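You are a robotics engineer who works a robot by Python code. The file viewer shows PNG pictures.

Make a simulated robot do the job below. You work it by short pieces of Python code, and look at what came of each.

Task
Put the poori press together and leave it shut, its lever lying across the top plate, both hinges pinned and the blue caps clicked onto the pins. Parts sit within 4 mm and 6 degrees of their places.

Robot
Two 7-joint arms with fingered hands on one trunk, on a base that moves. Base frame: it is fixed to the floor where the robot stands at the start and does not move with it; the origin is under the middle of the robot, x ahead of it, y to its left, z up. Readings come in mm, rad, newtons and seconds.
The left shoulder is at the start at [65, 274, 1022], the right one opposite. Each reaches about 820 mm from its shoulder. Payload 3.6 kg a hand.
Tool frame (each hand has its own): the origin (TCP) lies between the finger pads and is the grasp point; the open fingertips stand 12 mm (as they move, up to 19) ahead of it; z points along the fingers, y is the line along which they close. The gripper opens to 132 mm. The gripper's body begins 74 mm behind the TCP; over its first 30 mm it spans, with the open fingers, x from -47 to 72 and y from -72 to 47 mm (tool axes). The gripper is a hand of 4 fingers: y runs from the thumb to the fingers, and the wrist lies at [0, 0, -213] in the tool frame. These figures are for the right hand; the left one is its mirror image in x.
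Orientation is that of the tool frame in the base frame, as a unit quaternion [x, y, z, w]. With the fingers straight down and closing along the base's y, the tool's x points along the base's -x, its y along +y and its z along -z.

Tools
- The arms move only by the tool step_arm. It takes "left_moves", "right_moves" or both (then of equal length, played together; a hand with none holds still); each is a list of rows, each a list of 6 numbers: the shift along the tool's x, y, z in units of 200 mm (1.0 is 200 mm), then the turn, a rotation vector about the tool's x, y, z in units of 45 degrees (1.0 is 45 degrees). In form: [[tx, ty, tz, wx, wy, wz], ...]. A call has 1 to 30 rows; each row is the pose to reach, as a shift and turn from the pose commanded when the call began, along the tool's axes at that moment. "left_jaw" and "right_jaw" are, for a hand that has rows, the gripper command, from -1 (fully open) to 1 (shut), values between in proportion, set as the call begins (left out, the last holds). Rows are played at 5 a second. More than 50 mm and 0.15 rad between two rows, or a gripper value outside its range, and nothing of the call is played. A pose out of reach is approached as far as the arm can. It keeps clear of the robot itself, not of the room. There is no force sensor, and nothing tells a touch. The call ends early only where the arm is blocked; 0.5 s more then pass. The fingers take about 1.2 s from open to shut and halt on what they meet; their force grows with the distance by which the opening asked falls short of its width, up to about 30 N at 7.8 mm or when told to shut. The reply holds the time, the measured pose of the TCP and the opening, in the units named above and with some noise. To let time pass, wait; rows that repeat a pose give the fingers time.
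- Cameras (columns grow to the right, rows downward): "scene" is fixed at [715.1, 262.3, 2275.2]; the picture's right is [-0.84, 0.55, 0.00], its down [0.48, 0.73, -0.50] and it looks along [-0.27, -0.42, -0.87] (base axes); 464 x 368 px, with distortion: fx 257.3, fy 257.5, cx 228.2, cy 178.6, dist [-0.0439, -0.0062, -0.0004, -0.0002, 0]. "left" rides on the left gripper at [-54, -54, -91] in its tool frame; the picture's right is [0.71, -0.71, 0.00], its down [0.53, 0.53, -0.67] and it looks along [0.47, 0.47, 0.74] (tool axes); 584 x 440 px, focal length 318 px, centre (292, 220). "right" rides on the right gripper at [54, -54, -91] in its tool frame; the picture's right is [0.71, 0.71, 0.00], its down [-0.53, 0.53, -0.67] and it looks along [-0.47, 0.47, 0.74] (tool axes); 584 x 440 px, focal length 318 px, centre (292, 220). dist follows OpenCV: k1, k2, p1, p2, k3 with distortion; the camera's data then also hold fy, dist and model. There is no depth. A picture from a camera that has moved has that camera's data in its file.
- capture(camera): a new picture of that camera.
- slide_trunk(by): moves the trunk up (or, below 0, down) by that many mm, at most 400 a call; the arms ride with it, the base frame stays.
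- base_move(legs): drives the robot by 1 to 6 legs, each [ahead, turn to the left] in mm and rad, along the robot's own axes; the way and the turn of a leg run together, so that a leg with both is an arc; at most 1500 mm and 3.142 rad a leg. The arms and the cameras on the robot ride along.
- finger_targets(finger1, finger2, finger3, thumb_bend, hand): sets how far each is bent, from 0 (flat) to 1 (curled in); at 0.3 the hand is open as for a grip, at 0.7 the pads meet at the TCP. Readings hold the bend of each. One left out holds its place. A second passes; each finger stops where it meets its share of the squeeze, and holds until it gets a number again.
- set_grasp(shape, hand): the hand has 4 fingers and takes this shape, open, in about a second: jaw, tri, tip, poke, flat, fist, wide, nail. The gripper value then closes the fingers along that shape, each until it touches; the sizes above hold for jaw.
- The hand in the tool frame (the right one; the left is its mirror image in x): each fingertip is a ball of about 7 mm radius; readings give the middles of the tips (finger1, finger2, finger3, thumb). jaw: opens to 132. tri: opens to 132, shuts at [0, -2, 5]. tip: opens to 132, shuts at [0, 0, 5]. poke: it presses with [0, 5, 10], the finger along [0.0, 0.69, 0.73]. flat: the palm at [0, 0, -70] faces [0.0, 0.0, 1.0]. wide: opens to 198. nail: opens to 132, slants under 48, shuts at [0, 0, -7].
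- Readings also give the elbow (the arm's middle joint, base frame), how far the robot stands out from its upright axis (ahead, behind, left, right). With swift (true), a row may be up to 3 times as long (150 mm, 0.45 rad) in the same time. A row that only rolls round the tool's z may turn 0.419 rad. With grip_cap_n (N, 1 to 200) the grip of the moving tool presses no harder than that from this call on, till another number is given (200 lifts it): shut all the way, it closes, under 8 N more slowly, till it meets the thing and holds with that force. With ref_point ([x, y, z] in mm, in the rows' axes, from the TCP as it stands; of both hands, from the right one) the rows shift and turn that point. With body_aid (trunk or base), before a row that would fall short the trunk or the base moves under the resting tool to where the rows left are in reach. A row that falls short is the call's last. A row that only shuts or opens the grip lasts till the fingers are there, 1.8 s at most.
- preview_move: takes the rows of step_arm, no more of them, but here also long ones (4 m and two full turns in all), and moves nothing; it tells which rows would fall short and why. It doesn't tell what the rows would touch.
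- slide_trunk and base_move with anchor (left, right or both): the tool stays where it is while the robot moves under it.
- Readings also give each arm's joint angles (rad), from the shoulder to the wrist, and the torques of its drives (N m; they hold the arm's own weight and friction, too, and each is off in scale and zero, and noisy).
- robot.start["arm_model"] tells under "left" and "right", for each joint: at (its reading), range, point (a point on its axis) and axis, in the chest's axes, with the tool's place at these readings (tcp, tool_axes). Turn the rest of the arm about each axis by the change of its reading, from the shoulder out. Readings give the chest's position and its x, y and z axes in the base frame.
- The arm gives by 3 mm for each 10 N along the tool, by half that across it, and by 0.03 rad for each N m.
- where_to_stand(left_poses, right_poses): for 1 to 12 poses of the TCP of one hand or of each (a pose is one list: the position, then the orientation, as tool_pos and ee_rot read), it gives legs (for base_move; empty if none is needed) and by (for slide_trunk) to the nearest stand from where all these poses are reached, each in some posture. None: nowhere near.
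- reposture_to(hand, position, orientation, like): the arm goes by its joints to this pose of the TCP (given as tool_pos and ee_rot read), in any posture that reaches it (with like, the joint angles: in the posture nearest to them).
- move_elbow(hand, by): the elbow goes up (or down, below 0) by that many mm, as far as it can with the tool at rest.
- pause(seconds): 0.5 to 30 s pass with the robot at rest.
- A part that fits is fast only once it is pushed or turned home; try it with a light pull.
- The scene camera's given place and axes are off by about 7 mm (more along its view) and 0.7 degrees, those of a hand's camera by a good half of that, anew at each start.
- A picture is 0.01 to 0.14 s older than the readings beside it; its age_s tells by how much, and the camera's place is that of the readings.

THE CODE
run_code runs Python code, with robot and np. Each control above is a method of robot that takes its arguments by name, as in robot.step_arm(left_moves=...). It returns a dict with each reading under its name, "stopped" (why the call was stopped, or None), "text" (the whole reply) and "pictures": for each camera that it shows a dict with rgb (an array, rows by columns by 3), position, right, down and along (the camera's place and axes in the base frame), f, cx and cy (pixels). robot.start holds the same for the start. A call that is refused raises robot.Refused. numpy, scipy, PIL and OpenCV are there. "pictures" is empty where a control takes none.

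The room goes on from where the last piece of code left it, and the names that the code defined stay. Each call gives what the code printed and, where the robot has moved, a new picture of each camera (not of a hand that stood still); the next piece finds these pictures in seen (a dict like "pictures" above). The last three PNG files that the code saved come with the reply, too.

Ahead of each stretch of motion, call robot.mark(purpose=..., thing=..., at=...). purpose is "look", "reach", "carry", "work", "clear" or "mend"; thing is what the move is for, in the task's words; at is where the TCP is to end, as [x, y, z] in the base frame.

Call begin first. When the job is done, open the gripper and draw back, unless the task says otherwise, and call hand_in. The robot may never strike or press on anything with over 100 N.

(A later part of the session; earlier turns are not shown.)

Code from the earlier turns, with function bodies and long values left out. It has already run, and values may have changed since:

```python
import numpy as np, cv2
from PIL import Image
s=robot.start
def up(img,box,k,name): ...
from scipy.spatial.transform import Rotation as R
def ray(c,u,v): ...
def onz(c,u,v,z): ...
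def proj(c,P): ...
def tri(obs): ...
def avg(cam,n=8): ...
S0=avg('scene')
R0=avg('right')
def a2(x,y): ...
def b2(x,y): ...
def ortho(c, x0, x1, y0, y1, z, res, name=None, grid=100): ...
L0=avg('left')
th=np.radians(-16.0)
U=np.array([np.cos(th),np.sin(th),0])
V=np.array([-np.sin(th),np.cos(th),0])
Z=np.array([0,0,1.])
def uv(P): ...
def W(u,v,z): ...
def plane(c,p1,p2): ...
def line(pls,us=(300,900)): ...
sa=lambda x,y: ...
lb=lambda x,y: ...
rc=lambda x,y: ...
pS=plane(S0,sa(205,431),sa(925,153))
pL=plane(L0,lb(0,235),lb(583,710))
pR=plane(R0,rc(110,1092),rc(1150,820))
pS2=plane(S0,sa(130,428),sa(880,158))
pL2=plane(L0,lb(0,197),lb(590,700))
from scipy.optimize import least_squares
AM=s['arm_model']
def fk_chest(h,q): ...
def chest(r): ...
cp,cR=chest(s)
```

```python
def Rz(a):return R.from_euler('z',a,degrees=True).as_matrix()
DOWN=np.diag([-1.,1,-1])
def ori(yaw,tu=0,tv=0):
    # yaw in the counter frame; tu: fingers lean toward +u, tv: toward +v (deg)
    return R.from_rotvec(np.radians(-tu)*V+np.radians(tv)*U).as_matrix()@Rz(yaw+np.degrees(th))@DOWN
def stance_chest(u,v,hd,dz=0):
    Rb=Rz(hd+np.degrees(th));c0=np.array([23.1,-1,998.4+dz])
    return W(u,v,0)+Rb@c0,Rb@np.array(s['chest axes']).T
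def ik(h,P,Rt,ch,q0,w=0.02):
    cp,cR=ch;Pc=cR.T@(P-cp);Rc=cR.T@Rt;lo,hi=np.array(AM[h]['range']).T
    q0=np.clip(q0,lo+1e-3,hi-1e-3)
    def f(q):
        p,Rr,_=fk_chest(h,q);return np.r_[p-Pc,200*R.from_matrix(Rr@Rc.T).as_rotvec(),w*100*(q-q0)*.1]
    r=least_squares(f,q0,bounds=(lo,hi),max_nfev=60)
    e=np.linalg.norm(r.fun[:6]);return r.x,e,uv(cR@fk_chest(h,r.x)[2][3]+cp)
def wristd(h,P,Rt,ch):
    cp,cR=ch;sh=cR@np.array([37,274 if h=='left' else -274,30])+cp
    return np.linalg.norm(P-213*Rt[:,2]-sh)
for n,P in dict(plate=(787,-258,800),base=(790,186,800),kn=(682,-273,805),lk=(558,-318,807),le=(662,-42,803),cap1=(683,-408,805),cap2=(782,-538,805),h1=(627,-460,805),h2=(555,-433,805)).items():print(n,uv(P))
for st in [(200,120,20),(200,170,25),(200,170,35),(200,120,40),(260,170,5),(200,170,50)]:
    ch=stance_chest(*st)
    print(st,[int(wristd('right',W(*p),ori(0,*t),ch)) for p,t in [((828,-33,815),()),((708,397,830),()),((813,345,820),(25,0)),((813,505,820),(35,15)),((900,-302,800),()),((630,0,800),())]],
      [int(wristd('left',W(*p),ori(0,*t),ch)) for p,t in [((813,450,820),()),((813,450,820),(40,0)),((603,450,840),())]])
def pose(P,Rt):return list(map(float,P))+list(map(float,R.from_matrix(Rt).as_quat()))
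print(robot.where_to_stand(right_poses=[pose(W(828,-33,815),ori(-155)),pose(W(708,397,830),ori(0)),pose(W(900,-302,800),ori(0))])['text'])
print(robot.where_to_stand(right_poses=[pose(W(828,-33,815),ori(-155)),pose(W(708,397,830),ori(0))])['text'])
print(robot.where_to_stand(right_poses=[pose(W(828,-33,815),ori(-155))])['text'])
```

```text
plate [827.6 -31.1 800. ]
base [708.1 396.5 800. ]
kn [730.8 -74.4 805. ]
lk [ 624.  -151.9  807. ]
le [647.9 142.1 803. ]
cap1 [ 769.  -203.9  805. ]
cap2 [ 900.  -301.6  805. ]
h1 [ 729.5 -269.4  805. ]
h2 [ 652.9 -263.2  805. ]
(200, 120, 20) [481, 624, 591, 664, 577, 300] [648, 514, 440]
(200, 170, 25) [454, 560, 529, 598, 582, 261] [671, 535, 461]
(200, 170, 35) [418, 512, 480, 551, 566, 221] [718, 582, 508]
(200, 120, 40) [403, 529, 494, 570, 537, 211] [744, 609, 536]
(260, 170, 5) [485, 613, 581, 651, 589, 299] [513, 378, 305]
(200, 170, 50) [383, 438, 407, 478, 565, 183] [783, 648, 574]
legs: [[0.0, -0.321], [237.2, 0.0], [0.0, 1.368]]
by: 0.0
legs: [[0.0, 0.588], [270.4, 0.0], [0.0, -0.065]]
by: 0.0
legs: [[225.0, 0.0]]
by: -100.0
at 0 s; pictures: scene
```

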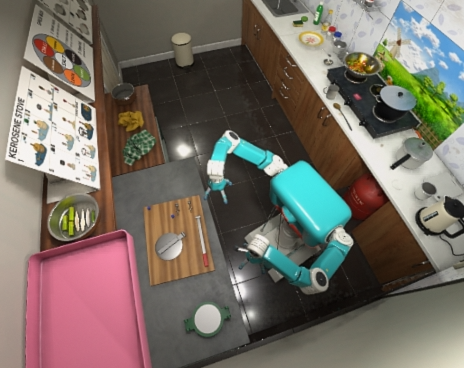

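```python
CMD={h:(np.array(s[h+'_tool_pos']),DOWN.copy()) for h in('left','right')}
def rows_for(h,poses,base=None):
    P0,R0_=base or CMD[h]
    return [list(map(float,np.r_[R0_.T@(P-P0)/200,R.from_matrix(R0_.T@Rt).as_rotvec()/(np.pi/4)])) for P,Rt in poses]
for x in (620,660,700,740,780,820):
    r=robot.preview_move(right_moves=rows_for('right',[(np.array([x,-274,815.]),DOWN)]))
    print(x,r['text'][:500].replace('\n',' | '))
for x in (650,700,750,800,900):
    print(x,robot.where_to_stand(right_poses=[pose([x,-274,815],DOWN)])['text'].replace('\n',' | '))
```

```text
620 every row is in reach | right fingertips at the last pose, as now bent (base frame): [[548.0, -274.0, 812.0], [620.0, -202.0, 812.0], [692.0, -274.0, 812.0], [620.0, -347.0, 812.0]]
660 every row is in reach | right fingertips at the last pose, as now bent (base frame): [[588.0, -274.0, 812.0], [660.0, -202.0, 812.0], [732.0, -274.0, 812.0], [660.0, -347.0, 812.0]]
700 right hand would fall short: row 1 (row 1: the arm is stretched; short by 51.0 mm and 0.0 rad; no clear posture reaches the last pose from here; it does with the base 100.0 mm ahead and 0.0 to the left; it does with the tool turned by [0.0, -0.524, 0.0] rad about the base axes; with body_aid the robot looks for a place from which the rows are in reach) | right fingertips at the last pose, as now bent (base frame): [[628.0, -274.0, 812.0], [700.0, -202.0, 812.0], [772.0, -274.0, 812.0], [700.0, -34
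740 right hand would fall short: row 1 (row 1: the arm is stretched; short by 110.0 mm and 0.0 rad; no clear posture reaches the last pose from here; it does with the base 200.0 mm ahead and 0.0 to the left; with body_aid the robot looks for a place from which the rows are in reach) | right fingertips at the last pose, as now bent (base frame): [[668.0, -274.0, 812.0], [740.0, -202.0, 812.0], [812.0, -274.0, 812.0], [740.0, -347.0, 812.0]]
780 right hand would fall short: row 1 (row 1: the arm is stretched; short by 165.0 mm and 0.0 rad; no clear posture reaches the last pose from here; it does with the base 200.0 mm ahead and 0.0 to the left; with body_aid the robot looks for a place from which the rows are in reach) | right fingertips at the last pose, as now bent (base frame): [[708.0, -274.0, 812.0], [780.0, -202.0, 812.0], [852.0, -274.0, 812.0], [780.0, -347.0, 812.0]]
820 right hand would fall short: row 1 (row 1: the arm is stretched; short by 218.0 mm and 0.0 rad; no clear posture reaches the last pose from here; it does with the base 200.0 mm ahead and 0.0 to the left; with body_aid the robot looks for a place from which the rows are in reach) | right fingertips at the last pose, as now bent (base frame): [[748.0, -274.0, 812.0], [820.0, -202.0, 812.0], [892.0, -274.0, 812.0], [820.0, -347.0, 812.0]]
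650 legs: [[150.0, 0.0]] | by: 0.0
700 legs: [[150.0, 0.0]] | by: 0.0
750 legs: [[225.0, 0.0]] | by: 0.0
800 legs: [[225.0, 0.0], [0.0, 0.262]] | by: 0.0
900 legs: [[225.0, 0.0], [0.0, 1.047]] | by: 0.0
at 0 s; pictures: scene
```

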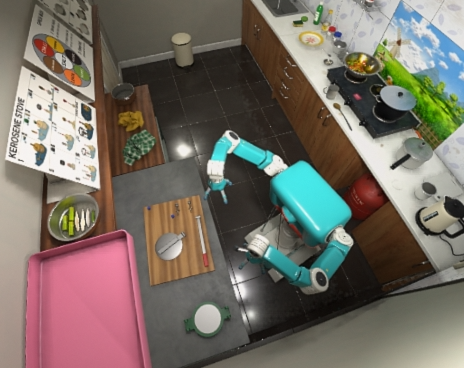

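```python
rng=np.random.default_rng(0)
def sols(h,P,Rt,ch,n=40):
    lo,hi=np.array(AM[h]['range']).T;out=[]
    for i in range(n):
        q,e,el=ik(h,P,Rt,ch,lo+(hi-lo)*rng.random(7),w=0.002)
        if e<1:out.append((q,el,np.min(np.minimum(q-lo,hi-q))))
    return out
def show(o,key=lambda t:t[1][2],step=1):
    for q,el,m in sorted(o,key=key)[::step]:print(np.array2string(q,precision=2),el,round(m,2))
ch=stance_chest(200,170,30)
for P,Rt in [(W(520,380,930),ori(0,50,0)),(W(813,450,830),ori(0,45,0))]:
    print('--',uv(P));show([o for o in sols('left',P,Rt,ch,50) if o[0][5]>0])
```

```text
-- [520. 380. 930.]
[ 1.25  0.4  -0.73  2.46 -2.46  2.01 -0.43] [351.3 618.4 902.8] 0.0
[ 1.28  0.44 -0.76  2.46 -2.43  1.97 -0.38] [350.3 627.  916.1] 0.04
[ 1.44  0.59 -0.9   2.47 -2.32  1.8  -0.2 ] [343.4 654.8 977.1] 0.04
[ 1.57  0.68 -1.02  2.48 -2.27  1.68 -0.09] [ 336.4  665.  1021. ] 0.04
[ 1.59  0.69 -1.04  2.48 -2.26  1.67 -0.08] [ 335.3  665.9 1027.2] 0.04
[ 1.59  0.7  -1.04  2.48 -2.26  1.66 -0.07] [ 334.8  666.2 1030. ] 0.04
[ 1.61  0.71 -1.06  2.48 -2.25  1.64 -0.05] [ 333.6  666.9 1036.3] 0.04
[ 1.63  0.72 -1.08  2.48 -2.25  1.63 -0.04] [ 332.7  667.2 1040.8] 0.04
[ 1.67  0.74 -1.11  2.48 -2.24  1.59 -0.02] [ 330.2  667.9 1053.3] 0.03
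[ 1.84  0.8  -1.28  2.48 -2.21  1.44  0.1 ] [ 318.7  664.2 1105.8] 0.03
[ 1.93  0.82 -1.37  2.48 -2.21  1.37  0.15] [ 313.   659.2 1129.1] 0.03
[ 2.11  0.84 -1.55  2.49 -2.21  1.23  0.27] [ 300.4  642.1 1175.6] 0.03
[ 2.12  0.84 -1.55  2.49 -2.21  1.23  0.27] [ 300.1  641.7 1176.4] 0.03
[ 2.24  0.84 -1.68  2.49 -2.22  1.13  0.35] [ 291.3  625.4 1205.5] 0.03
[ 2.42  0.8  -1.85  2.48 -2.26  0.99  0.48] [ 278.   594.8 1244. ] 0.03
[ 2.75  0.65 -2.17  2.47 -2.42  0.71  0.82] [ 251.4  511.9 1301.8] 0.04
[ 2.79  0.62 -2.21  2.47 -2.46  0.68  0.88] [ 247.8  498.3 1307.3] 0.04
-- [813. 450. 830.]
[ 1.5   0.27 -1.05  1.07 -2.28  1.   -0.94] [398.9 567.8 959.9] 0.59
[ 1.55  0.3  -1.16  1.07 -2.2   0.95 -0.89] [399.8 571.5 975.6] 0.66
[ 1.56  0.3  -1.18  1.07 -2.19  0.94 -0.89] [399.9 571.9 978.4] 0.67
[ 1.64  0.33 -1.34  1.07 -2.08  0.85 -0.82] [ 401.4  573.3 1002.2] 0.73
[ 1.7   0.34 -1.44  1.07 -2.01  0.8  -0.78] [ 402.5  571.9 1017.1] 0.74
[ 1.73  0.34 -1.51  1.07 -1.96  0.76 -0.76] [ 403.2  570.  1026.9] 0.75
[ 1.77  0.35 -1.58  1.07 -1.91  0.72 -0.73] [ 403.9  567.2 1037. ] 0.75
[ 1.79  0.35 -1.61  1.07 -1.89  0.7  -0.72] [ 404.3  565.6 1042. ] 0.75
[ 1.79  0.35 -1.62  1.07 -1.88  0.7  -0.72] [ 404.4  565.1 1043.2] 0.75
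[ 1.81  0.34 -1.66  1.07 -1.85  0.67 -0.71] [ 404.8  562.9 1048.8] 0.74
[ 2.01  0.29 -2.04  1.07 -1.54  0.45 -0.66] [ 408.7  531.4 1093.6] 0.53
[ 2.19  0.12 -2.48  1.06 -0.73  0.19 -1.03] [ 412.5  471.6 1124.9] 0.08
at 0 s; pictures: none, as the robot has not moved
```

```python
def sweep(h,P,Rt,ch,q0,dirn,n=60,st=0.06):
    # walk along the self-motion from q0
    lo,hi=np.array(AM[h]['range']).T;out=[];q=np.array(q0);prev=None
    for i in range(n):
        J=np.zeros((6,7));p0,Rr0,_=fk_chest(h,q)
        for k in range(7):
            dq=q.copy();dq[k]+=1e-5;p,Rr,_=fk_chest(h,dq);J[:,k]=np.r_[p-p0,200*R.from_matrix(Rr@Rr0.T).as_rotvec()]/1e-5
        nv=np.linalg.svd(J)[2][-1]
        if prev is None: nv*=dirn*np.sign(nv[2])
        elif nv@prev<0:nv=-nv
        prev=nv;qn=q+st*nv
        if np.any(qn<lo)or np.any(qn>hi):break
        q,e,el=ik(h,P,Rt,ch,qn,w=0.002)
        if e>1:break
        out.append((q,el,np.min(np.minimum(q-lo,hi-q))))
    return out
def fam(h,P,Rt,ch,q0,n=25,st=0.2):
    q,e,el=ik(h,P,Rt,ch,q0,w=0.002)
    if e>1:print('no ik',e);return []
    lo,hi=np.array(AM[h]['range']).T
    return sweep(h,P,Rt,ch,q,-1,n,st)[::-1]+[(q,el,np.min(np.minimum(q-lo,hi-q)))]+sweep(h,P,Rt,ch,q,1,n,st)
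qL=np.array(s['left_joint angles']);qR=np.array(s['right_joint angles'])
ch=stance_chest(188,100,40)
for P,Rt in [(W(520,380,950),ori(0,60,0)),(W(500,330,930),ori(0,60,0)),(W(430,380,880),ori(0,30,0)),(W(813,450,830),ori(0,50,0))]:
    print('--',uv(P));show(fam('left',P,Rt,ch,qL),key=lambda t:0,step=2)
```

```text
-- [520. 380. 950.]
[ 2.58  0.75 -2.19  2.37 -2.82  0.7   0.8 ] [ 184.1  500.3 1271.6] 0.05
[ 2.42  0.84 -2.02  2.37 -2.67  0.77  0.54] [ 181.8  542.4 1240. ] 0.14
[ 2.23  0.9  -1.82  2.38 -2.56  0.87  0.31] [ 181.7  579.1 1199.4] 0.14
[ 2.02  0.93 -1.59  2.38 -2.48  0.98  0.11] [ 184.1  607.6 1151.2] 0.13
[ 1.79  0.91 -1.35  2.38 -2.44  1.11 -0.08] [ 189.1  626.3 1096.7] 0.14
[ 1.58  0.84 -1.12  2.37 -2.43  1.26 -0.26] [ 197.   633.3 1036.1] 0.14
[ 1.38  0.72 -0.9   2.36 -2.44  1.41 -0.44] [207.9 625.3 971.1] 0.15
[ 1.2   0.55 -0.72  2.36 -2.5   1.57 -0.64] [221.1 599.6 906.6] 0.16
[ 1.06  0.36 -0.57  2.35 -2.6   1.71 -0.86] [235.2 556.3 850. ] 0.16
[ 0.95  0.14 -0.44  2.34 -2.73  1.83 -1.1 ] [248.5 499.7 807.7] 0.14
-- [500. 330. 930.]
[ 2.72  0.51 -2.22  2.45 -2.86  0.83  1.11] [ 214.3  422.5 1291.2] 0.0
[ 2.56  0.62 -2.07  2.45 -2.74  0.9   0.85] [ 217.6  477.  1265.6] 0.06
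[ 2.36  0.71 -1.89  2.46 -2.64  1.    0.6 ] [ 221.7  526.8 1226.7] 0.05
[ 2.14  0.76 -1.69  2.46 -2.57  1.12  0.38] [ 226.4  566.8 1176.8] 0.05
[ 1.91  0.76 -1.47  2.46 -2.53  1.25  0.17] [ 231.6  594.6 1118.2] 0.05
[ 1.69  0.71 -1.26  2.46 -2.52  1.39 -0.03] [ 237.2  608.1 1052.7] 0.05
[ 1.47  0.62 -1.06  2.45 -2.55  1.53 -0.24] [242.7 604.9 982.9] 0.06
[ 1.27  0.48 -0.89  2.45 -2.61  1.67 -0.46] [247.5 583.  913.5] 0.07
[ 1.1   0.31 -0.75  2.44 -2.71  1.79 -0.69] [250.6 543.  851.5] 0.08
[ 0.95  0.12 -0.64  2.43 -2.84  1.88 -0.94] [251.6 488.6 802.9] 0.02
-- [430. 380. 880.]
[ 2.89  0.51 -2.5   2.39 -2.8   0.12  1.06] [ 181.   392.5 1316. ] 0.06
[ 2.87  0.54 -2.47  2.4  -2.53  0.14  0.77] [ 179.5  404.3 1314.2] 0.09
[ 2.83  0.59 -2.43  2.4  -2.27  0.19  0.48] [ 177.4  421.8 1310.6] 0.12
[ 2.76  0.67 -2.35  2.4  -2.03  0.29  0.21] [ 174.1  452.8 1301.3] 0.11
[ 2.62  0.79 -2.2   2.41 -1.9   0.47  0.01] [ 170.2  501.5 1277.6] 0.11
[ 2.42  0.89 -1.99  2.41 -1.85  0.68 -0.11] [ 168.7  550.7 1239.4] 0.1
[ 2.2   0.95 -1.75  2.42 -1.83  0.89 -0.19] [ 170.4  589.1 1193.1] 0.1
[ 1.96  0.96 -1.5   2.42 -1.84  1.09 -0.25] [ 175.2  616.2 1141.4] 0.09
[ 1.74  0.92 -1.25  2.42 -1.86  1.29 -0.31] [ 183.   632.2 1084.6] 0.1
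[ 1.52  0.83 -1.02  2.41 -1.9   1.5  -0.38] [ 193.9  635.4 1022.7] 0.1
[ 1.33  0.69 -0.82  2.4  -1.96  1.73 -0.47] [207.9 623.  957.8] 0.11
[ 1.18  0.52 -0.65  2.39 -2.06  1.96 -0.58] [223.6 593.2 895.9] 0.05
-- [813. 450. 830.]
[ 1.92 -0.09 -2.48  0.39 -0.11  0.42 -1.82] [ 368.2  411.4 1021.2] 0.09
[ 1.89 -0.06 -2.27  0.4  -0.43  0.43 -1.71] [ 366.9  417.7 1018.6] 0.3
[ 1.85 -0.03 -2.05  0.4  -0.75  0.46 -1.62] [ 365.6  423.6 1014.3] 0.36
[ 1.81 -0.01 -1.82  0.4  -1.06  0.5  -1.54] [ 364.2  428.6 1008.1] 0.36
[ 1.76 -0.01 -1.57  0.4  -1.36  0.56 -1.5 ] [ 362.9  432.2 1000.1] 0.37
[ 1.7  -0.02 -1.3   0.4  -1.65  0.62 -1.5 ] [361.9 433.3 990.9] 0.36
[ 1.65 -0.04 -1.02  0.4  -1.92  0.68 -1.52] [361.4 431.6 981.4] 0.36
[ 1.6  -0.08 -0.74  0.39 -2.18  0.73 -1.56] [361.4 427.2 973. ] 0.32
[ 1.57 -0.13 -0.45  0.39 -2.44  0.78 -1.63] [361.9 420.6 966.4] 0.28
[ 1.55 -0.18 -0.15  0.39 -2.69  0.81 -1.7 ] [362.9 412.7 962.2] 0.17
at 0 s; pictures: none, as the robot has not moved
```

```python
import time,datetime
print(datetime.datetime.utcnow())
from scipy.spatial.transform import Slerp
def rd(n=6,cam='scene'):
    rs=[robot.capture(camera=cam) for i in range(n)]
    o={}
    for k in rs[0]:
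        if k in('pictures','text','stopped') or 'shape' in k:continue
        try:
            a=np.array([r[k] for r in rs],float)
            if k.endswith('ee_rot'):a=a*np.sign(a@a[0])[:,None]
            o[k]=a.mean(0);o[k+'_sd']=a.std(0)
        except Exception as e:pass
    return o
r0=rd(8)
print({k:np.round(v,4).tolist() for k,v in r0.items() if k.endswith('_sd') and ('pos' in k or 'rot' in k or 'head' in k)})
print(r0['robot x, y, heading'].tolist(),r0['left_tool_pos'],r0['right_tool_pos'],r0['left_ee_rot'].tolist(),r0['right_ee_rot'].tolist())
robot.mark(purpose='reach',thing='top plate and first pin',at=[787,-258,830])
r=robot.base_move(legs=[[210,0],[0,-0.68]])
print(r['text'])
```

```text
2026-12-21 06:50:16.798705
{}
Traceback (most recent call last):
  File "code12", line 18, in <module>
    print(r0['robot x, y, heading'].tolist(),r0['left_tool_pos'],r0['right_tool_pos'],r0['left_ee_rot'].tolist(),r0['right_ee_rot'].tolist())
          ~~^^^^^^^^^^^^^^^^^^^^^^^
KeyError: 'robot x, y, heading'
at 0 s; pictures: none, as the robot has not moved
```

```python
print(robot.capture(camera='left').keys())
ps=np.array([robot.capture(camera='left')['pictures']['left']['position'] for i in range(6)]);print(ps)
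robot.mark(purpose='reach',thing='top plate and first pin',at=[787,-258,830])
r=robot.base_move(legs=[[210,0],[0,-0.68]])
print(r['text'])
```

```text
dict_keys(['stopped', 'text', 'taken', 'pictures'])
[[ 532.    50.5 1165.2]
 [ 532.    50.5 1165.2]
 [ 532.    50.5 1165.2]
 [ 532.    50.5 1165.2]
 [ 532.    50.5 1165.2]
 [ 532.    50.5 1165.2]]
time: 4.1
left_tool_pos: [671.9, -184.8, 1075.6]
left_ee_rot: [0.326, 0.945, 0.0, 0.0]
left_grip_width: 131.7
left_shape: jaw
left_bend: [0.3, 0.3, 0.3, 0.3]
left_fingertips: [[-72.8, -0.1, 4.9], [-0.8, 73.2, 4.8], [72.7, 0.3, 3.8], [0.0, -72.9, 5.2]]
left_joint angles: [2.033, 0.695, -1.056, 1.257, -1.243, 2.011, -0.438]
left_joint torques: [13.93, 2.03, 4.96, -1.68, -0.09, -0.15, -0.37]
left_elbow: [704.7, 70.9, 1157.8]
right_tool_pos: [421.9, -452.7, 1123.8]
right_ee_rot: [0.325, 0.946, 0.0, -0.001]
right_grip_width: 131.7
right_shape: jaw
right_bend: [0.3, 0.3, 0.3, 0.3]
right_fingertips: [[72.7, -0.8, 4.4], [-0.8, 71.7, 5.0], [-72.3, -0.1, 4.8], [0.1, -72.5, 4.7]]
right_joint angles: [2.211, 1.162, -1.342, 1.424, -1.018, 2.012, 2.443]
right_joint torques: [9.81, 0.77, 5.04, -3.04, -0.31, 0.23, -0.16]
right_elbow: [167.0, -479.2, 1202.1]
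trunk travel left (down, up): [-275.0, 401.0]
robot x, y, heading: [232.0, 28.7, -0.659]
stands out: [559.0, 251.0, 396.0, 509.0]
chest position: [252.1, 12.5, 998.0]
chest axes: [[0.7826, -0.6115, -0.1164], [0.6157, 0.788, 0.0], [0.0917, -0.0716, 0.9932]]
at 4 s; pictures: scene, right, left
```

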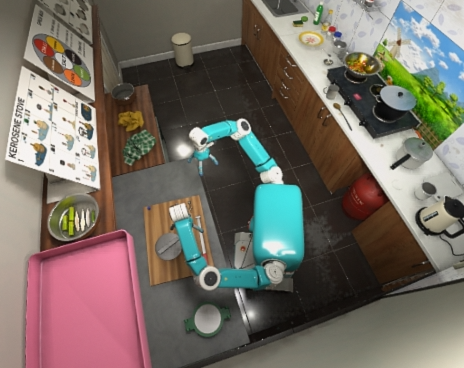

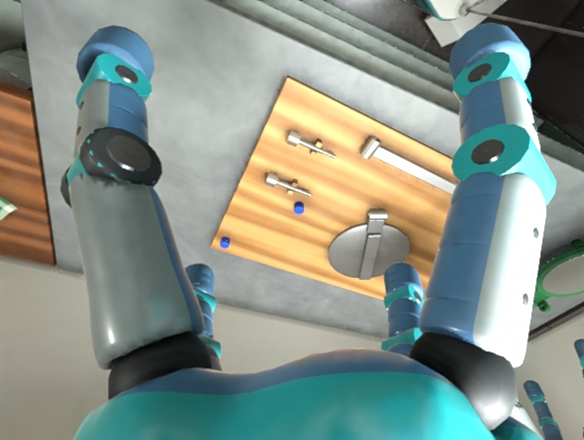

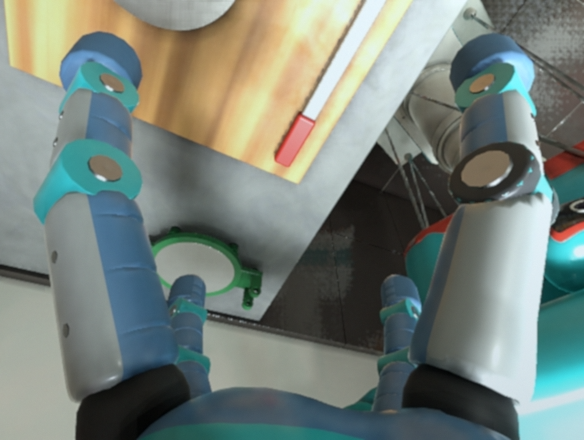

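```python
LAST=r
R1=avg('right');L1=avg('left')
up(R1['rgb'],(205,115,355,260),7,'a.png')
up(R1['rgb'],(315,120,465,290),6,'b.png')
up(L1['rgb'],(140,200,290,330),7,'c.png')
print(R1['position'],L1['position'])
```

```text
[ 346.  -461.1 1214.4] [ 682.7 -260.2 1166.4]
at 4 s; pictures: a.png, b.png, c.png
```

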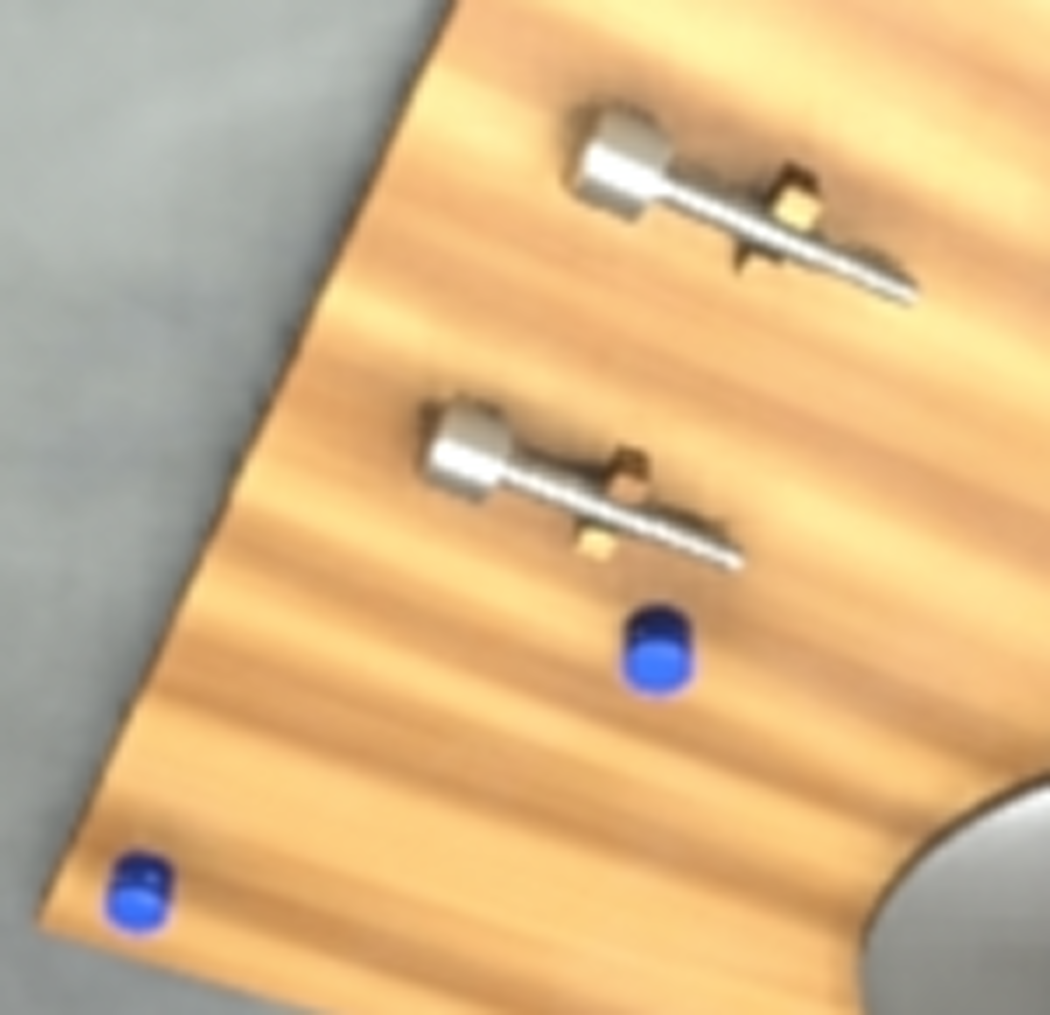

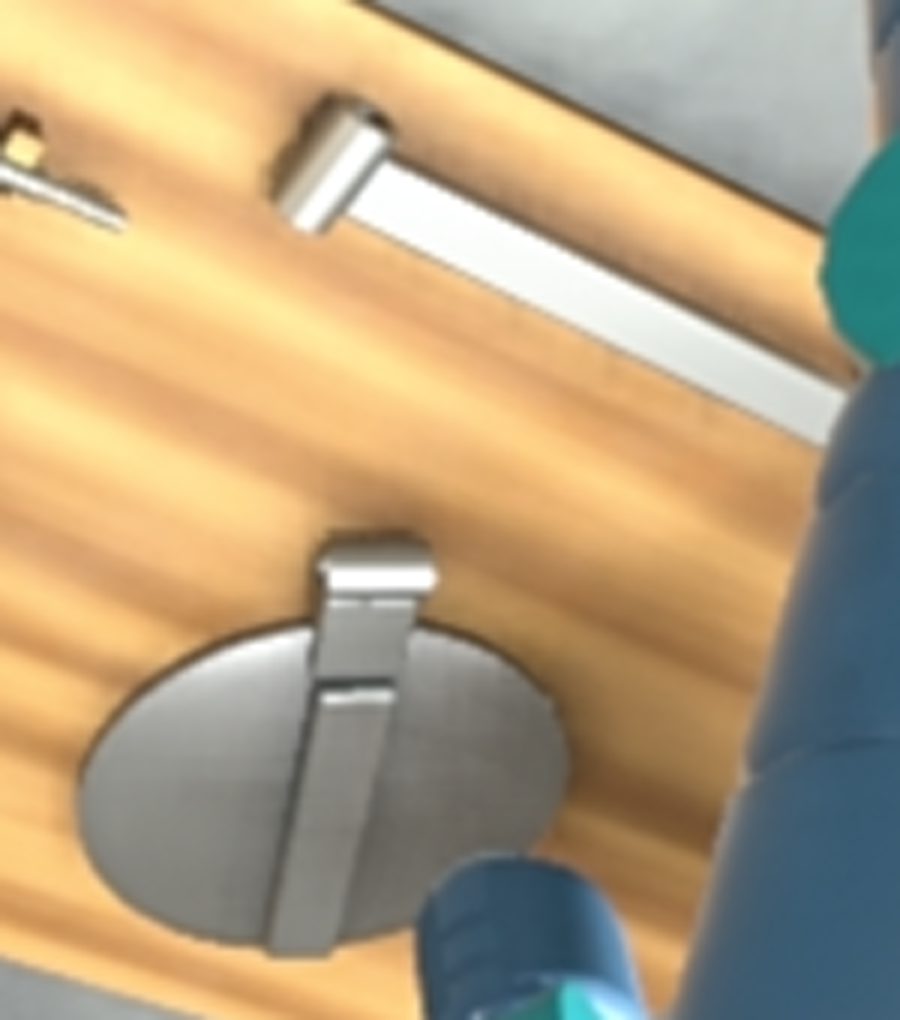

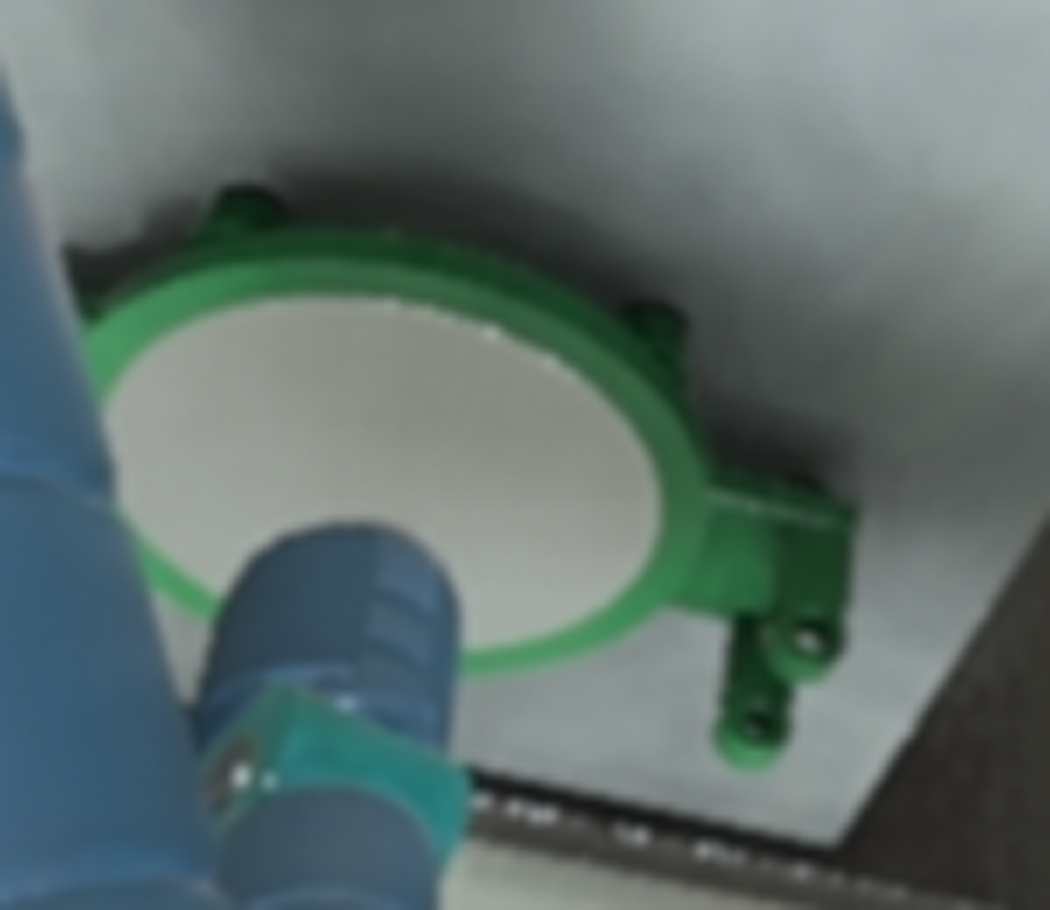

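```python
def zm(box,k):return lambda x,y:(box[0]+(x+.5)/k-.5,box[1]+(y+.5)/k-.5)
A=zm((205,115),7);B=zm((315,120),6);C=zm((140,200),7);D=zm((265,265),8);E=zm((135,190),10)
def T(n,*o):
    P,e=tri(o);print(n,uv(P),e);return P
T('near lug R hole',(R0,*D(806,286)),(L1,*C(808,640)))
T('near lug L hole',(R0,*D(860,355)),(L1,*C(757,720)))
T('board corner',(R0,*b2(957,670)),(L1,298,183.5),(S0,*E(800,800)))
T('board far corner',(R1,*A(38,920)),(S0,*E(85,168)))
T('board near corner',(R1,287,76),(S0,*E(640,48)))
T('cap1 top',(R1,*A(657,665)),(R0,*b2(222,267)),(S0,*E(376,259)))
T('cap2 top',(R1,*A(137,908)),(S0,*E(139,178)))
T('headB',(R1,*A(468,450)),(R0,*b2(142,62)),(S0,*E(416,152)))
T('headA',(R1,*A(621,165)),(S0,*E(542,124)))
T('lever kn',(R1,*B(333,165)),(R0,*b2(573,193)),(S0,*E(628,270)))
T('plate kn',(R1,*B(378,572)),(R0,*b2(517,459)),(S0,*E(481,443)))
T('rib end',(R1,*B(298,955)),(S0,*E(243,630)))
T('rib start',(R1,*B(358,697)),(S0,*E(425,482)))
for v in (360,365,370):print('far hole',uv((lambda o,d:o+d*(v-o@V)/(d@V))(*ray(R0,*D(112,432)))))
def orthoUV(c,u0,u1,v0,v1,z,res,name=None,grid=10,gain=1):
    us=np.arange(u1,u0,-res);vs=np.arange(v1,v0,-res)
    X,Y=np.meshgrid(us,vs,indexing='ij')
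    p=proj(c,X.reshape(-1,1)*U+Y.reshape(-1,1)*V+z*Z).astype(np.float32)
    im=cv2.remap(np.clip(c['rgb']*float(gain),0,255).astype(np.uint8),p[:,0].reshape(X.shape),p[:,1].reshape(X.shape),cv2.INTER_CUBIC)
    if grid:
        ov=im.copy()
        for x in np.arange(np.ceil(u0/grid)*grid,u1,grid):
            r=int(round((u1-x)/res));cv2.line(ov,(0,r),(im.shape[1],r),(0,255,255),1)
            for m in(im,ov):cv2.putText(m,str(int(x)),(2,r-2),0,.4,(255,0,0),1)
        for y in np.arange(np.ceil(v0/grid)*grid,v1,grid):
            r=int(round((v1-y)/res));cv2.line(ov,(r,0),(r,im.shape[0]),(0,255,255),1)
            for m in(im,ov):cv2.putText(m,str(int(y)),(r+2,12),0,.4,(255,0,0),1)
        im=cv2.addWeighted(im,.75,ov,.25,0)
    if name:Image.fromarray(im).save(name)
    return im
orthoUV(R1,590,930,-330,70,800,.4,'a.png',20);
```

```text
near lug R hole [605.5 387.5 831.8] [5.5 5.5]
near lug L hole [605.3 430.6 828.7] [5.5 5.5]
board corner [611.1 174.4 789.8] [4.4 7.2 3.7]
board far corner [ 931.8 -321.2  794.9] [4.5 4.5]
board near corner [ 581.2 -301.4  801.4] [0.5 0.5]
cap1 top [ 768.7 -203.3  810.6] [1.8 2.6 1.7]
cap2 top [ 898.1 -298.3  810.6] [2.7 2.7]
headB [ 730.8 -265.9  808.4] [2.2 3.1 2.6]
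headA [ 652.1 -263.3  810. ] [0.3 0.3]
lever kn [ 624.3 -154.1  806.1] [1.5 2.1 0.9]
plate kn [730.8 -73.6 805. ] [1.1 1.9 2.8]
rib end [885.2  -5.9 809.5] [0.6 0.6]
rib start [767.8 -58.5 814.4] [0.7 0.7]
far hole [804.6 360.  825.6]
far hole [807.7 365.  822.1]
far hole [810.8 370.  818.6]
at 4 s; pictures: a.png
```

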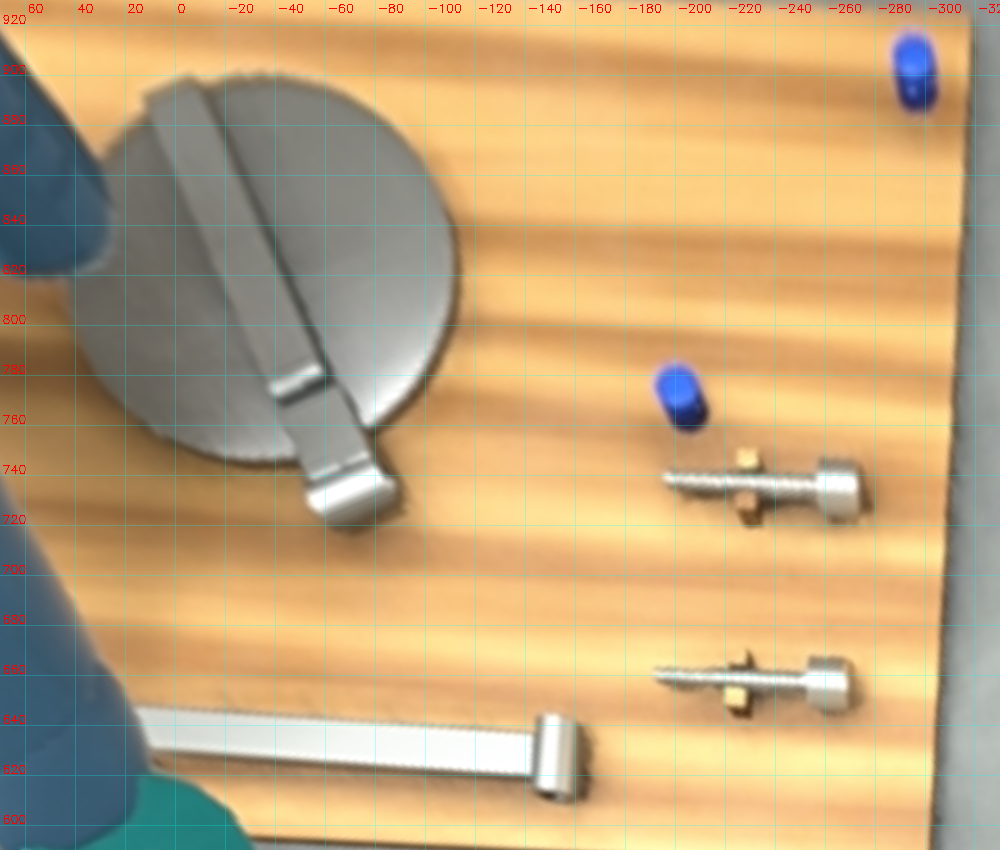

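```python
def meas(r,h):return np.array(r[h+'_tool_pos'],float),R.from_quat(r[h+'_ee_rot']).as_matrix()
hd0=s['robot x, y, heading'][2]
for h in('left','right'):
    P,Rt=meas(LAST,h);print(h,uv(P),R.from_matrix(Rt@DOWN.T).as_rotvec(degrees=True))
def brief(r,hs=('left','right')):
    global LAST
    LAST=r
    if r.get('stopped'):print('STOPPED',r['stopped'])
    for h in hs:
        P,Rt=meas(r,h)
        print(h,'uv',uv(P),'w',r[h+'_grip_width'],'q',np.array2string(np.array(r[h+'_joint angles']),precision=2),'elbow',uv(r[h+'_elbow']),'tq',r[h+'_joint torques'])
def tips(r,h):print(h,r[h+'_bend'],r[h+'_fingertips'])
robot.mark(purpose='reach',thing='top plate and first pin',at=list(W(826,-30,815)))
r=robot.set_grasp(shape='tip',hand='left');tips(r,'left')
r=robot.finger_targets(finger1=0.56,finger2=1.0,finger3=0.56,thumb_bend=0.15,hand='right');tips(r,'right');brief(r)
print(r['text'])
```

```text
left [ 696.8    7.6 1075.6] [  0.    0.  -38.1]
right [ 530.3 -318.9 1123.8] [  0.    0.1 -37.9]
left [0.08, 0.3, 0.08, 0.22] [[-94.0, 0.1, -8.1], [-0.8, 73.2, 4.8], [93.4, 0.1, -7.8], [0.0, -72.9, 5.2]]
right [0.56, 0.9, 0.56, 0.27] [[30.6, -0.3, 5.2], [-0.1, -16.6, -21.6], [-30.5, -0.2, 5.5], [-0.3, -90.3, -3.7]]
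left uv [ 697.7    8.  1076. ] w 131.9 q [ 2.03  0.69 -1.06  1.25 -1.24  2.01 -0.44] elbow [ 654.9  263.2 1158.5] tq [14.41, 2.74, 5.06, -1.53, -0.05, -0.13, -0.35]
right uv [ 529.5 -317.3 1126.3] w 80.4 q [ 2.21  1.16 -1.34  1.42 -1.02  2.02  2.44] elbow [ 295.8 -413.4 1199.2] tq [10.1, 1.6, 4.74, -2.81, -0.29, 0.17, -0.12]
time: 7.0
left_tool_pos: [672.9, -184.6, 1076.0]
left_ee_rot: [0.326, 0.945, 0.0, 0.0]
left_grip_width: 131.9
left_shape: tip
left_bend: [0.06, 0.3, 0.06, 0.3]
left_fingertips: [[-94.1, -0.1, -8.3], [-0.8, 73.2, 4.8], [94.4, -0.2, -8.4], [0.0, -72.9, 5.2]]
left_joint angles: [2.033, 0.695, -1.056, 1.253, -1.243, 2.011, -0.438]
left_joint torques: [14.41, 2.74, 5.06, -1.53, -0.05, -0.13, -0.35]
left_elbow: [702.1, 72.5, 1158.5]
right_tool_pos: [421.5, -451.0, 1126.3]
right_ee_rot: [0.325, 0.946, 0.0, -0.001]
right_grip_width: 80.4
right_shape: fingers
right_bend: [0.56, 0.9, 0.56, 0.27]
right_fingertips: [[30.6, -0.3, 5.2], [-0.1, -16.6, -21.6], [-30.5, -0.2, 5.5], [-0.3, -90.3, -3.7]]
right_joint angles: [2.215, 1.162, -1.34, 1.422, -1.016, 2.016, 2.445]
right_joint torques: [10.1, 1.6, 4.74, -2.81, -0.29, 0.17, -0.12]
right_elbow: [170.4, -478.9, 1199.2]
trunk travel left (down, up): [-275.0, 401.0]
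robot x, y, heading: [231.9, 28.7, -0.659]
stands out: [582.0, 258.0, 396.0, 509.0]
chest position: [251.9, 12.6, 998.1]
chest axes: [[0.7831, -0.6109, -0.1161], [0.6151, 0.7884, 0.0], [0.0915, -0.0714, 0.9932]]
at 7 s; pictures: scene, right
```

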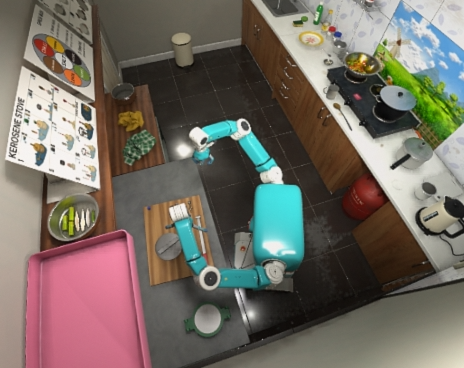

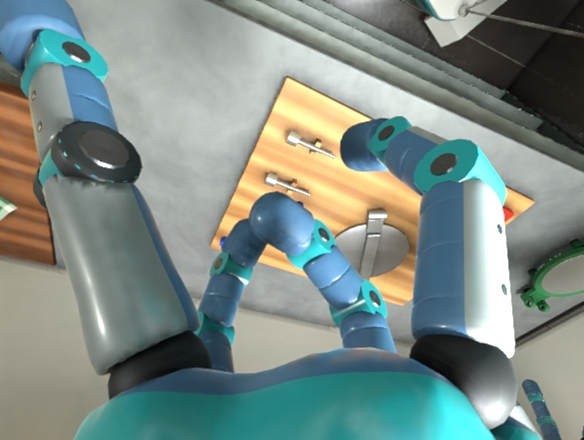

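```python
from scipy.interpolate import PchipInterpolator
def curve(P0,R0_,wps):
    """dense path through waypoints [(P,R)], returns arrays and the cumulative cost (rows)"""
    Ps=[P0]+[w[0] for w in wps];Rs=R.from_matrix(np.array([R0_]+[w[1] for w in wps]))
    d=[0]
    for i in range(len(wps)):
        d.append(d[-1]+max(np.linalg.norm(Ps[i+1]-Ps[i])/45,(Rs[i+1]*Rs[i].inv()).magnitude()/.14,1e-3))
    d=np.array(d);t=np.linspace(0,d[-1],400)
    Pd=PchipInterpolator(d,np.array(Ps))(t) if len(wps)>1 else np.array(Ps[0])+np.outer(t/d[-1],Ps[1]-Ps[0])
    Rd=Slerp(d,Rs)(np.clip(t,0,d[-1]))
    return Pd,Rd
def sample(Pd,Rd,n,mm,rad,ease):
    c=np.r_[0,np.cumsum(np.maximum(np.linalg.norm(np.diff(Pd,axis=0),axis=1)/mm,(Rd[1:]*Rd[:-1].inv()).magnitude()/rad)+1e-9)]
    if n is None:return c[-1]
    w=np.ones(n)
    if ease and n>=5:w[0]=.5;w[-1]=.4;w[-2]=.8
    f=np.cumsum(w)/w.sum()*c[-1]
    idx=np.interp(f,c,np.arange(len(c)))
    Pn=np.stack([np.interp(idx,np.arange(len(c)),Pd[:,k]) for k in range(3)],1)
    Rn=Slerp(np.arange(len(c)),Rd)(np.clip(idx,0,len(c)-1)).as_matrix()
    return list(zip(Pn,Rn))
def plan(mm=44,rad=.14,n=None,ease=True,**hs):
    cv={h:curve(*CMD[h],w) for h,w in hs.items()}
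    if n is None:
        c=max(sample(*cv[h],None,mm,rad,ease) for h in cv)
        n=int(np.ceil(c-1e-6));n=max(n,1)
        if ease and n>=4:n=int(np.ceil(c+1.3))
    return {h:sample(*cv[h],n,mm,rad,ease) for h in cv}
def sim(pl,ch=None,q0=None,every=4):
    ch=ch or chest(LAST);out={}
    for h,ps in pl.items():
        q=np.array(q0[h] if q0 else LAST[h+'_joint angles']);lo,hi=np.array(AM[h]['range']).T
        for i,(P,Rt) in enumerate(ps):
            q,e,el=ik(h,P,Rt,ch,q,w=.01)
            if i%every==every-1 or i==len(ps)-1 or e>2:print(h,i,np.array2string(q,precision=2),'el',el,'e %.1f m %.2f'%(e,np.min(np.minimum(q-lo,hi-q))))
        out[h]=q
    return out
def prev(pl):
    r=robot.preview_move(**{h+'_moves':rows_for(h,ps[:30]) for h,ps in pl.items()});print('preview:',r['text'][:700]);return r
def go(pl,**kw):
    n=len(next(iter(pl.values())))
    for a in range(0,n,30):
        r=robot.step_arm(**{h+'_moves':rows_for(h,ps[a:a+30]) for h,ps in pl.items()},**kw)
        for h,ps in pl.items():CMD[h]=(ps[a:a+30][-1][0].copy(),ps[a:a+30][-1][1].copy())
        if r.get('stopped'):break
    brief(r,pl.keys())
    for h in pl:
        P,Rt=meas(r,h);print(h,'err uv',uv(P-CMD[h][0]),'rot',np.round(uv(R.from_matrix(Rt@CMD[h][1].T).as_rotvec(degrees=True)),2).tolist())
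    return r
def sync(h,r=None):CMD[h]=meas(r or LAST,h)
CMD['left']=(meas(LAST,'left')[0],Rz(-37.8)@DOWN);CMD['right']=(np.array([421.7,-452,1124.5]),Rz(-37.8)@DOWN)
RP=ori(180,0,35)
hov=W(654,-261,805)-RP[:,2]*65
pl=plan(left=[(W(826,-30,885),ori(25))],right=[((CMD['right'][0]+hov)/2,ori(79,0,12)),(hov,RP)])
print(len(pl['left']));sim(pl);prev(pl);
```

```text
27
left 3 [ 1.99  0.69 -1.09  1.24 -1.28  1.96 -0.37] el [ 660.2  261.9 1145.9] e 0.0 m 0.05
left 7 [ 1.95  0.67 -1.13  1.21 -1.32  1.91 -0.3 ] el [ 665.4  258.8 1131.4] e 0.0 m 0.10
left 11 [ 1.91  0.65 -1.16  1.17 -1.36  1.86 -0.23] el [ 669.4  253.6 1116.8] e 0.0 m 0.15
left 15 [ 1.87  0.62 -1.2   1.1  -1.4   1.8  -0.16] el [ 672.1  246.  1102.1] e 0.0 m 0.20
left 19 [ 1.83  0.58 -1.23  1.02 -1.43  1.76 -0.1 ] el [ 673.   235.4 1087.1] e 0.0 m 0.25
left 23 [ 1.8   0.52 -1.26  0.9  -1.47  1.71 -0.06] el [ 671.6  221.1 1071.7] e 0.0 m 0.30
left 26 [ 1.79  0.48 -1.27  0.82 -1.48  1.68 -0.04] el [ 669.3  210.9 1063. ] e 0.0 m 0.32
right 3 [ 2.08  1.18 -1.27  1.5  -1.06  1.91  1.98] el [ 298.1 -430.  1177.2] e 0.0 m 0.10
right 7 [ 1.94  1.17 -1.2   1.53 -1.09  1.82  1.44] el [ 308.4 -441.  1147.8] e 0.0 m 0.19
right 11 [ 1.81  1.12 -1.15  1.49 -1.12  1.78  0.86] el [ 325.9 -444.4 1117.9] e 0.0 m 0.23
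right 15 [ 1.66  1.1  -1.07  1.5  -1.16  1.67  0.3 ] el [ 329.1 -453.4 1083.6] e 0.0 m 0.34
right 19 [ 1.51  1.06 -0.99  1.46 -1.16  1.57 -0.31] el [ 332.4 -458.6 1044.1] e 0.0 m 0.44
right 23 [ 1.4   0.96 -0.93  1.3  -1.15  1.58 -0.97] el [ 351.  -448.4 1005.3] e 0.0 m 0.43
right 26 [ 1.37  0.87 -0.92  1.16 -1.15  1.63 -1.35] el [ 368.4 -434.3  988. ] e 0.0 m 0.38
preview: right hand would fall short: row 24, 25, 26, 27 (row 24: joint 3, 7 at its end (1 is at the shoulder); short by 3.0 mm and 1.815 rad; another posture of the arm reaches the last pose; with body_aid the robot looks for a place from which the rows are in reach)
left fingertips at the last pose, as now bent (base frame): [[878.0, -242.0, 894.0], [773.0, -184.0, 881.0], [690.0, -271.0, 894.0], [795.0, -329.0, 881.0]]
right fingertips at the last pose, as now bent (base frame): [[575.0, -472.0, 855.0], [546.0, -466.0, 886.0], [517.0, -455.0, 855.0], [565.0, -398.0, 914.0]]
at 7 s; pictures: scene
```

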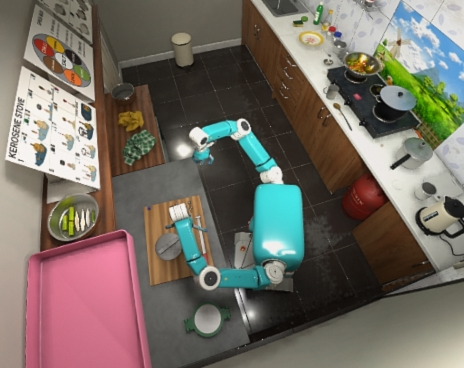

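```python
def rows_for(h,poses,base=None):
    P0,R0_=base or CMD[h];out=[];pv=np.zeros(3)
    for P,Rt in poses:
        rv=R.from_matrix(R0_.T@Rt).as_rotvec();a=np.linalg.norm(rv)
        if a>1e-6:
            alt=rv*(a-2*np.pi)/a
            if np.linalg.norm(alt-pv)<np.linalg.norm(rv-pv):rv=alt
        pv=rv;out.append(list(map(float,np.r_[R0_.T@(P-P0)/200,rv/(np.pi/4)])))
    return out
r=prev(pl)
if r['text'].startswith('every row'):
    r=go(pl,left_jaw=0.3);tips(r,'left');tips(r,'right')
```

```text
preview: every row is in reach
left fingertips at the last pose, as now bent (base frame): [[878.0, -242.0, 894.0], [773.0, -184.0, 881.0], [690.0, -271.0, 894.0], [795.0, -329.0, 881.0]]
right fingertips at the last pose, as now bent (base frame): [[575.0, -472.0, 855.0], [546.0, -466.0, 886.0], [517.0, -455.0, 855.0], [565.0, -398.0, 914.0]]
left uv [823.9 -30.5 886.3] w 46.0 q [ 1.86  0.5  -1.46  0.83 -1.3   1.61 -0.04] elbow [ 668.3  210.6 1080.5] tq [17.2, 3.39, 4.51, -2.0, -0.02, -0.06, -0.37]
right uv [ 652.2 -299.2  858.5] w 80.1 q [ 1.41  0.9  -1.    1.18 -1.08  1.59 -1.36] elbow [ 365.  -435.6  998.7] tq [14.21, 6.42, 5.96, 0.2, 0.11, 0.07, -0.11]
left err uv [-2.1 -0.5  1.3] rot [0.11, 0.04, -0.05]
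right err uv [-1.8 -0.9  0.3] rot [0.14, 0.08, -0.25]
left [0.09, 0.56, 0.08, 0.56] [[-92.6, 0.5, -6.0], [0.6, 29.4, 4.3], [93.0, 0.0, -7.0], [0.0, -29.5, 5.0]]
right [0.56, 1.0, 0.56, 0.31] [[30.6, -0.3, 5.2], [-0.4, -17.5, -39.2], [-30.5, -0.2, 5.5], [-0.6, -90.3, -5.2]]
at 14 s; pictures: scene, right, left
```

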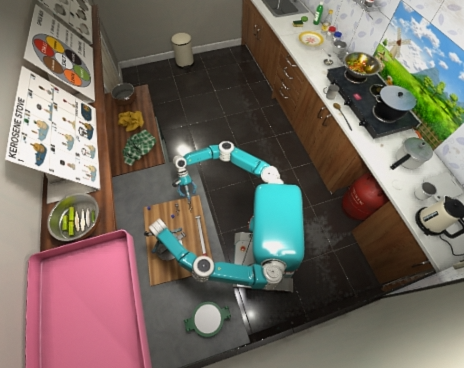

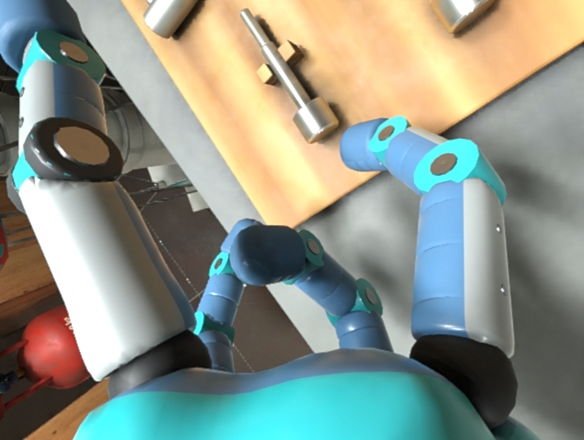

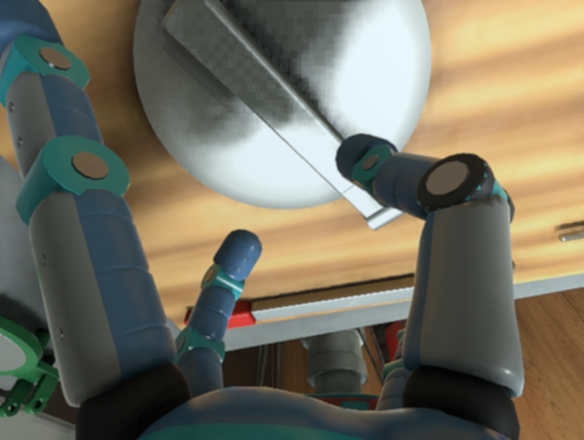

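```python
R2=avg('right');L2=avg('left')
RD={'R0':s,'L0':s,'R2':LAST,'L2':LAST}
up(R2['rgb'],(215,0,365,155),7,'a.png')
up(L2['rgb'],(120,0,450,245),3.5,'b.png')
orthoUV(L2,715,925,-125,65,812,.2,'c.png',10);
```

```text
at 14 s; pictures: a.png, b.png, c.png
```

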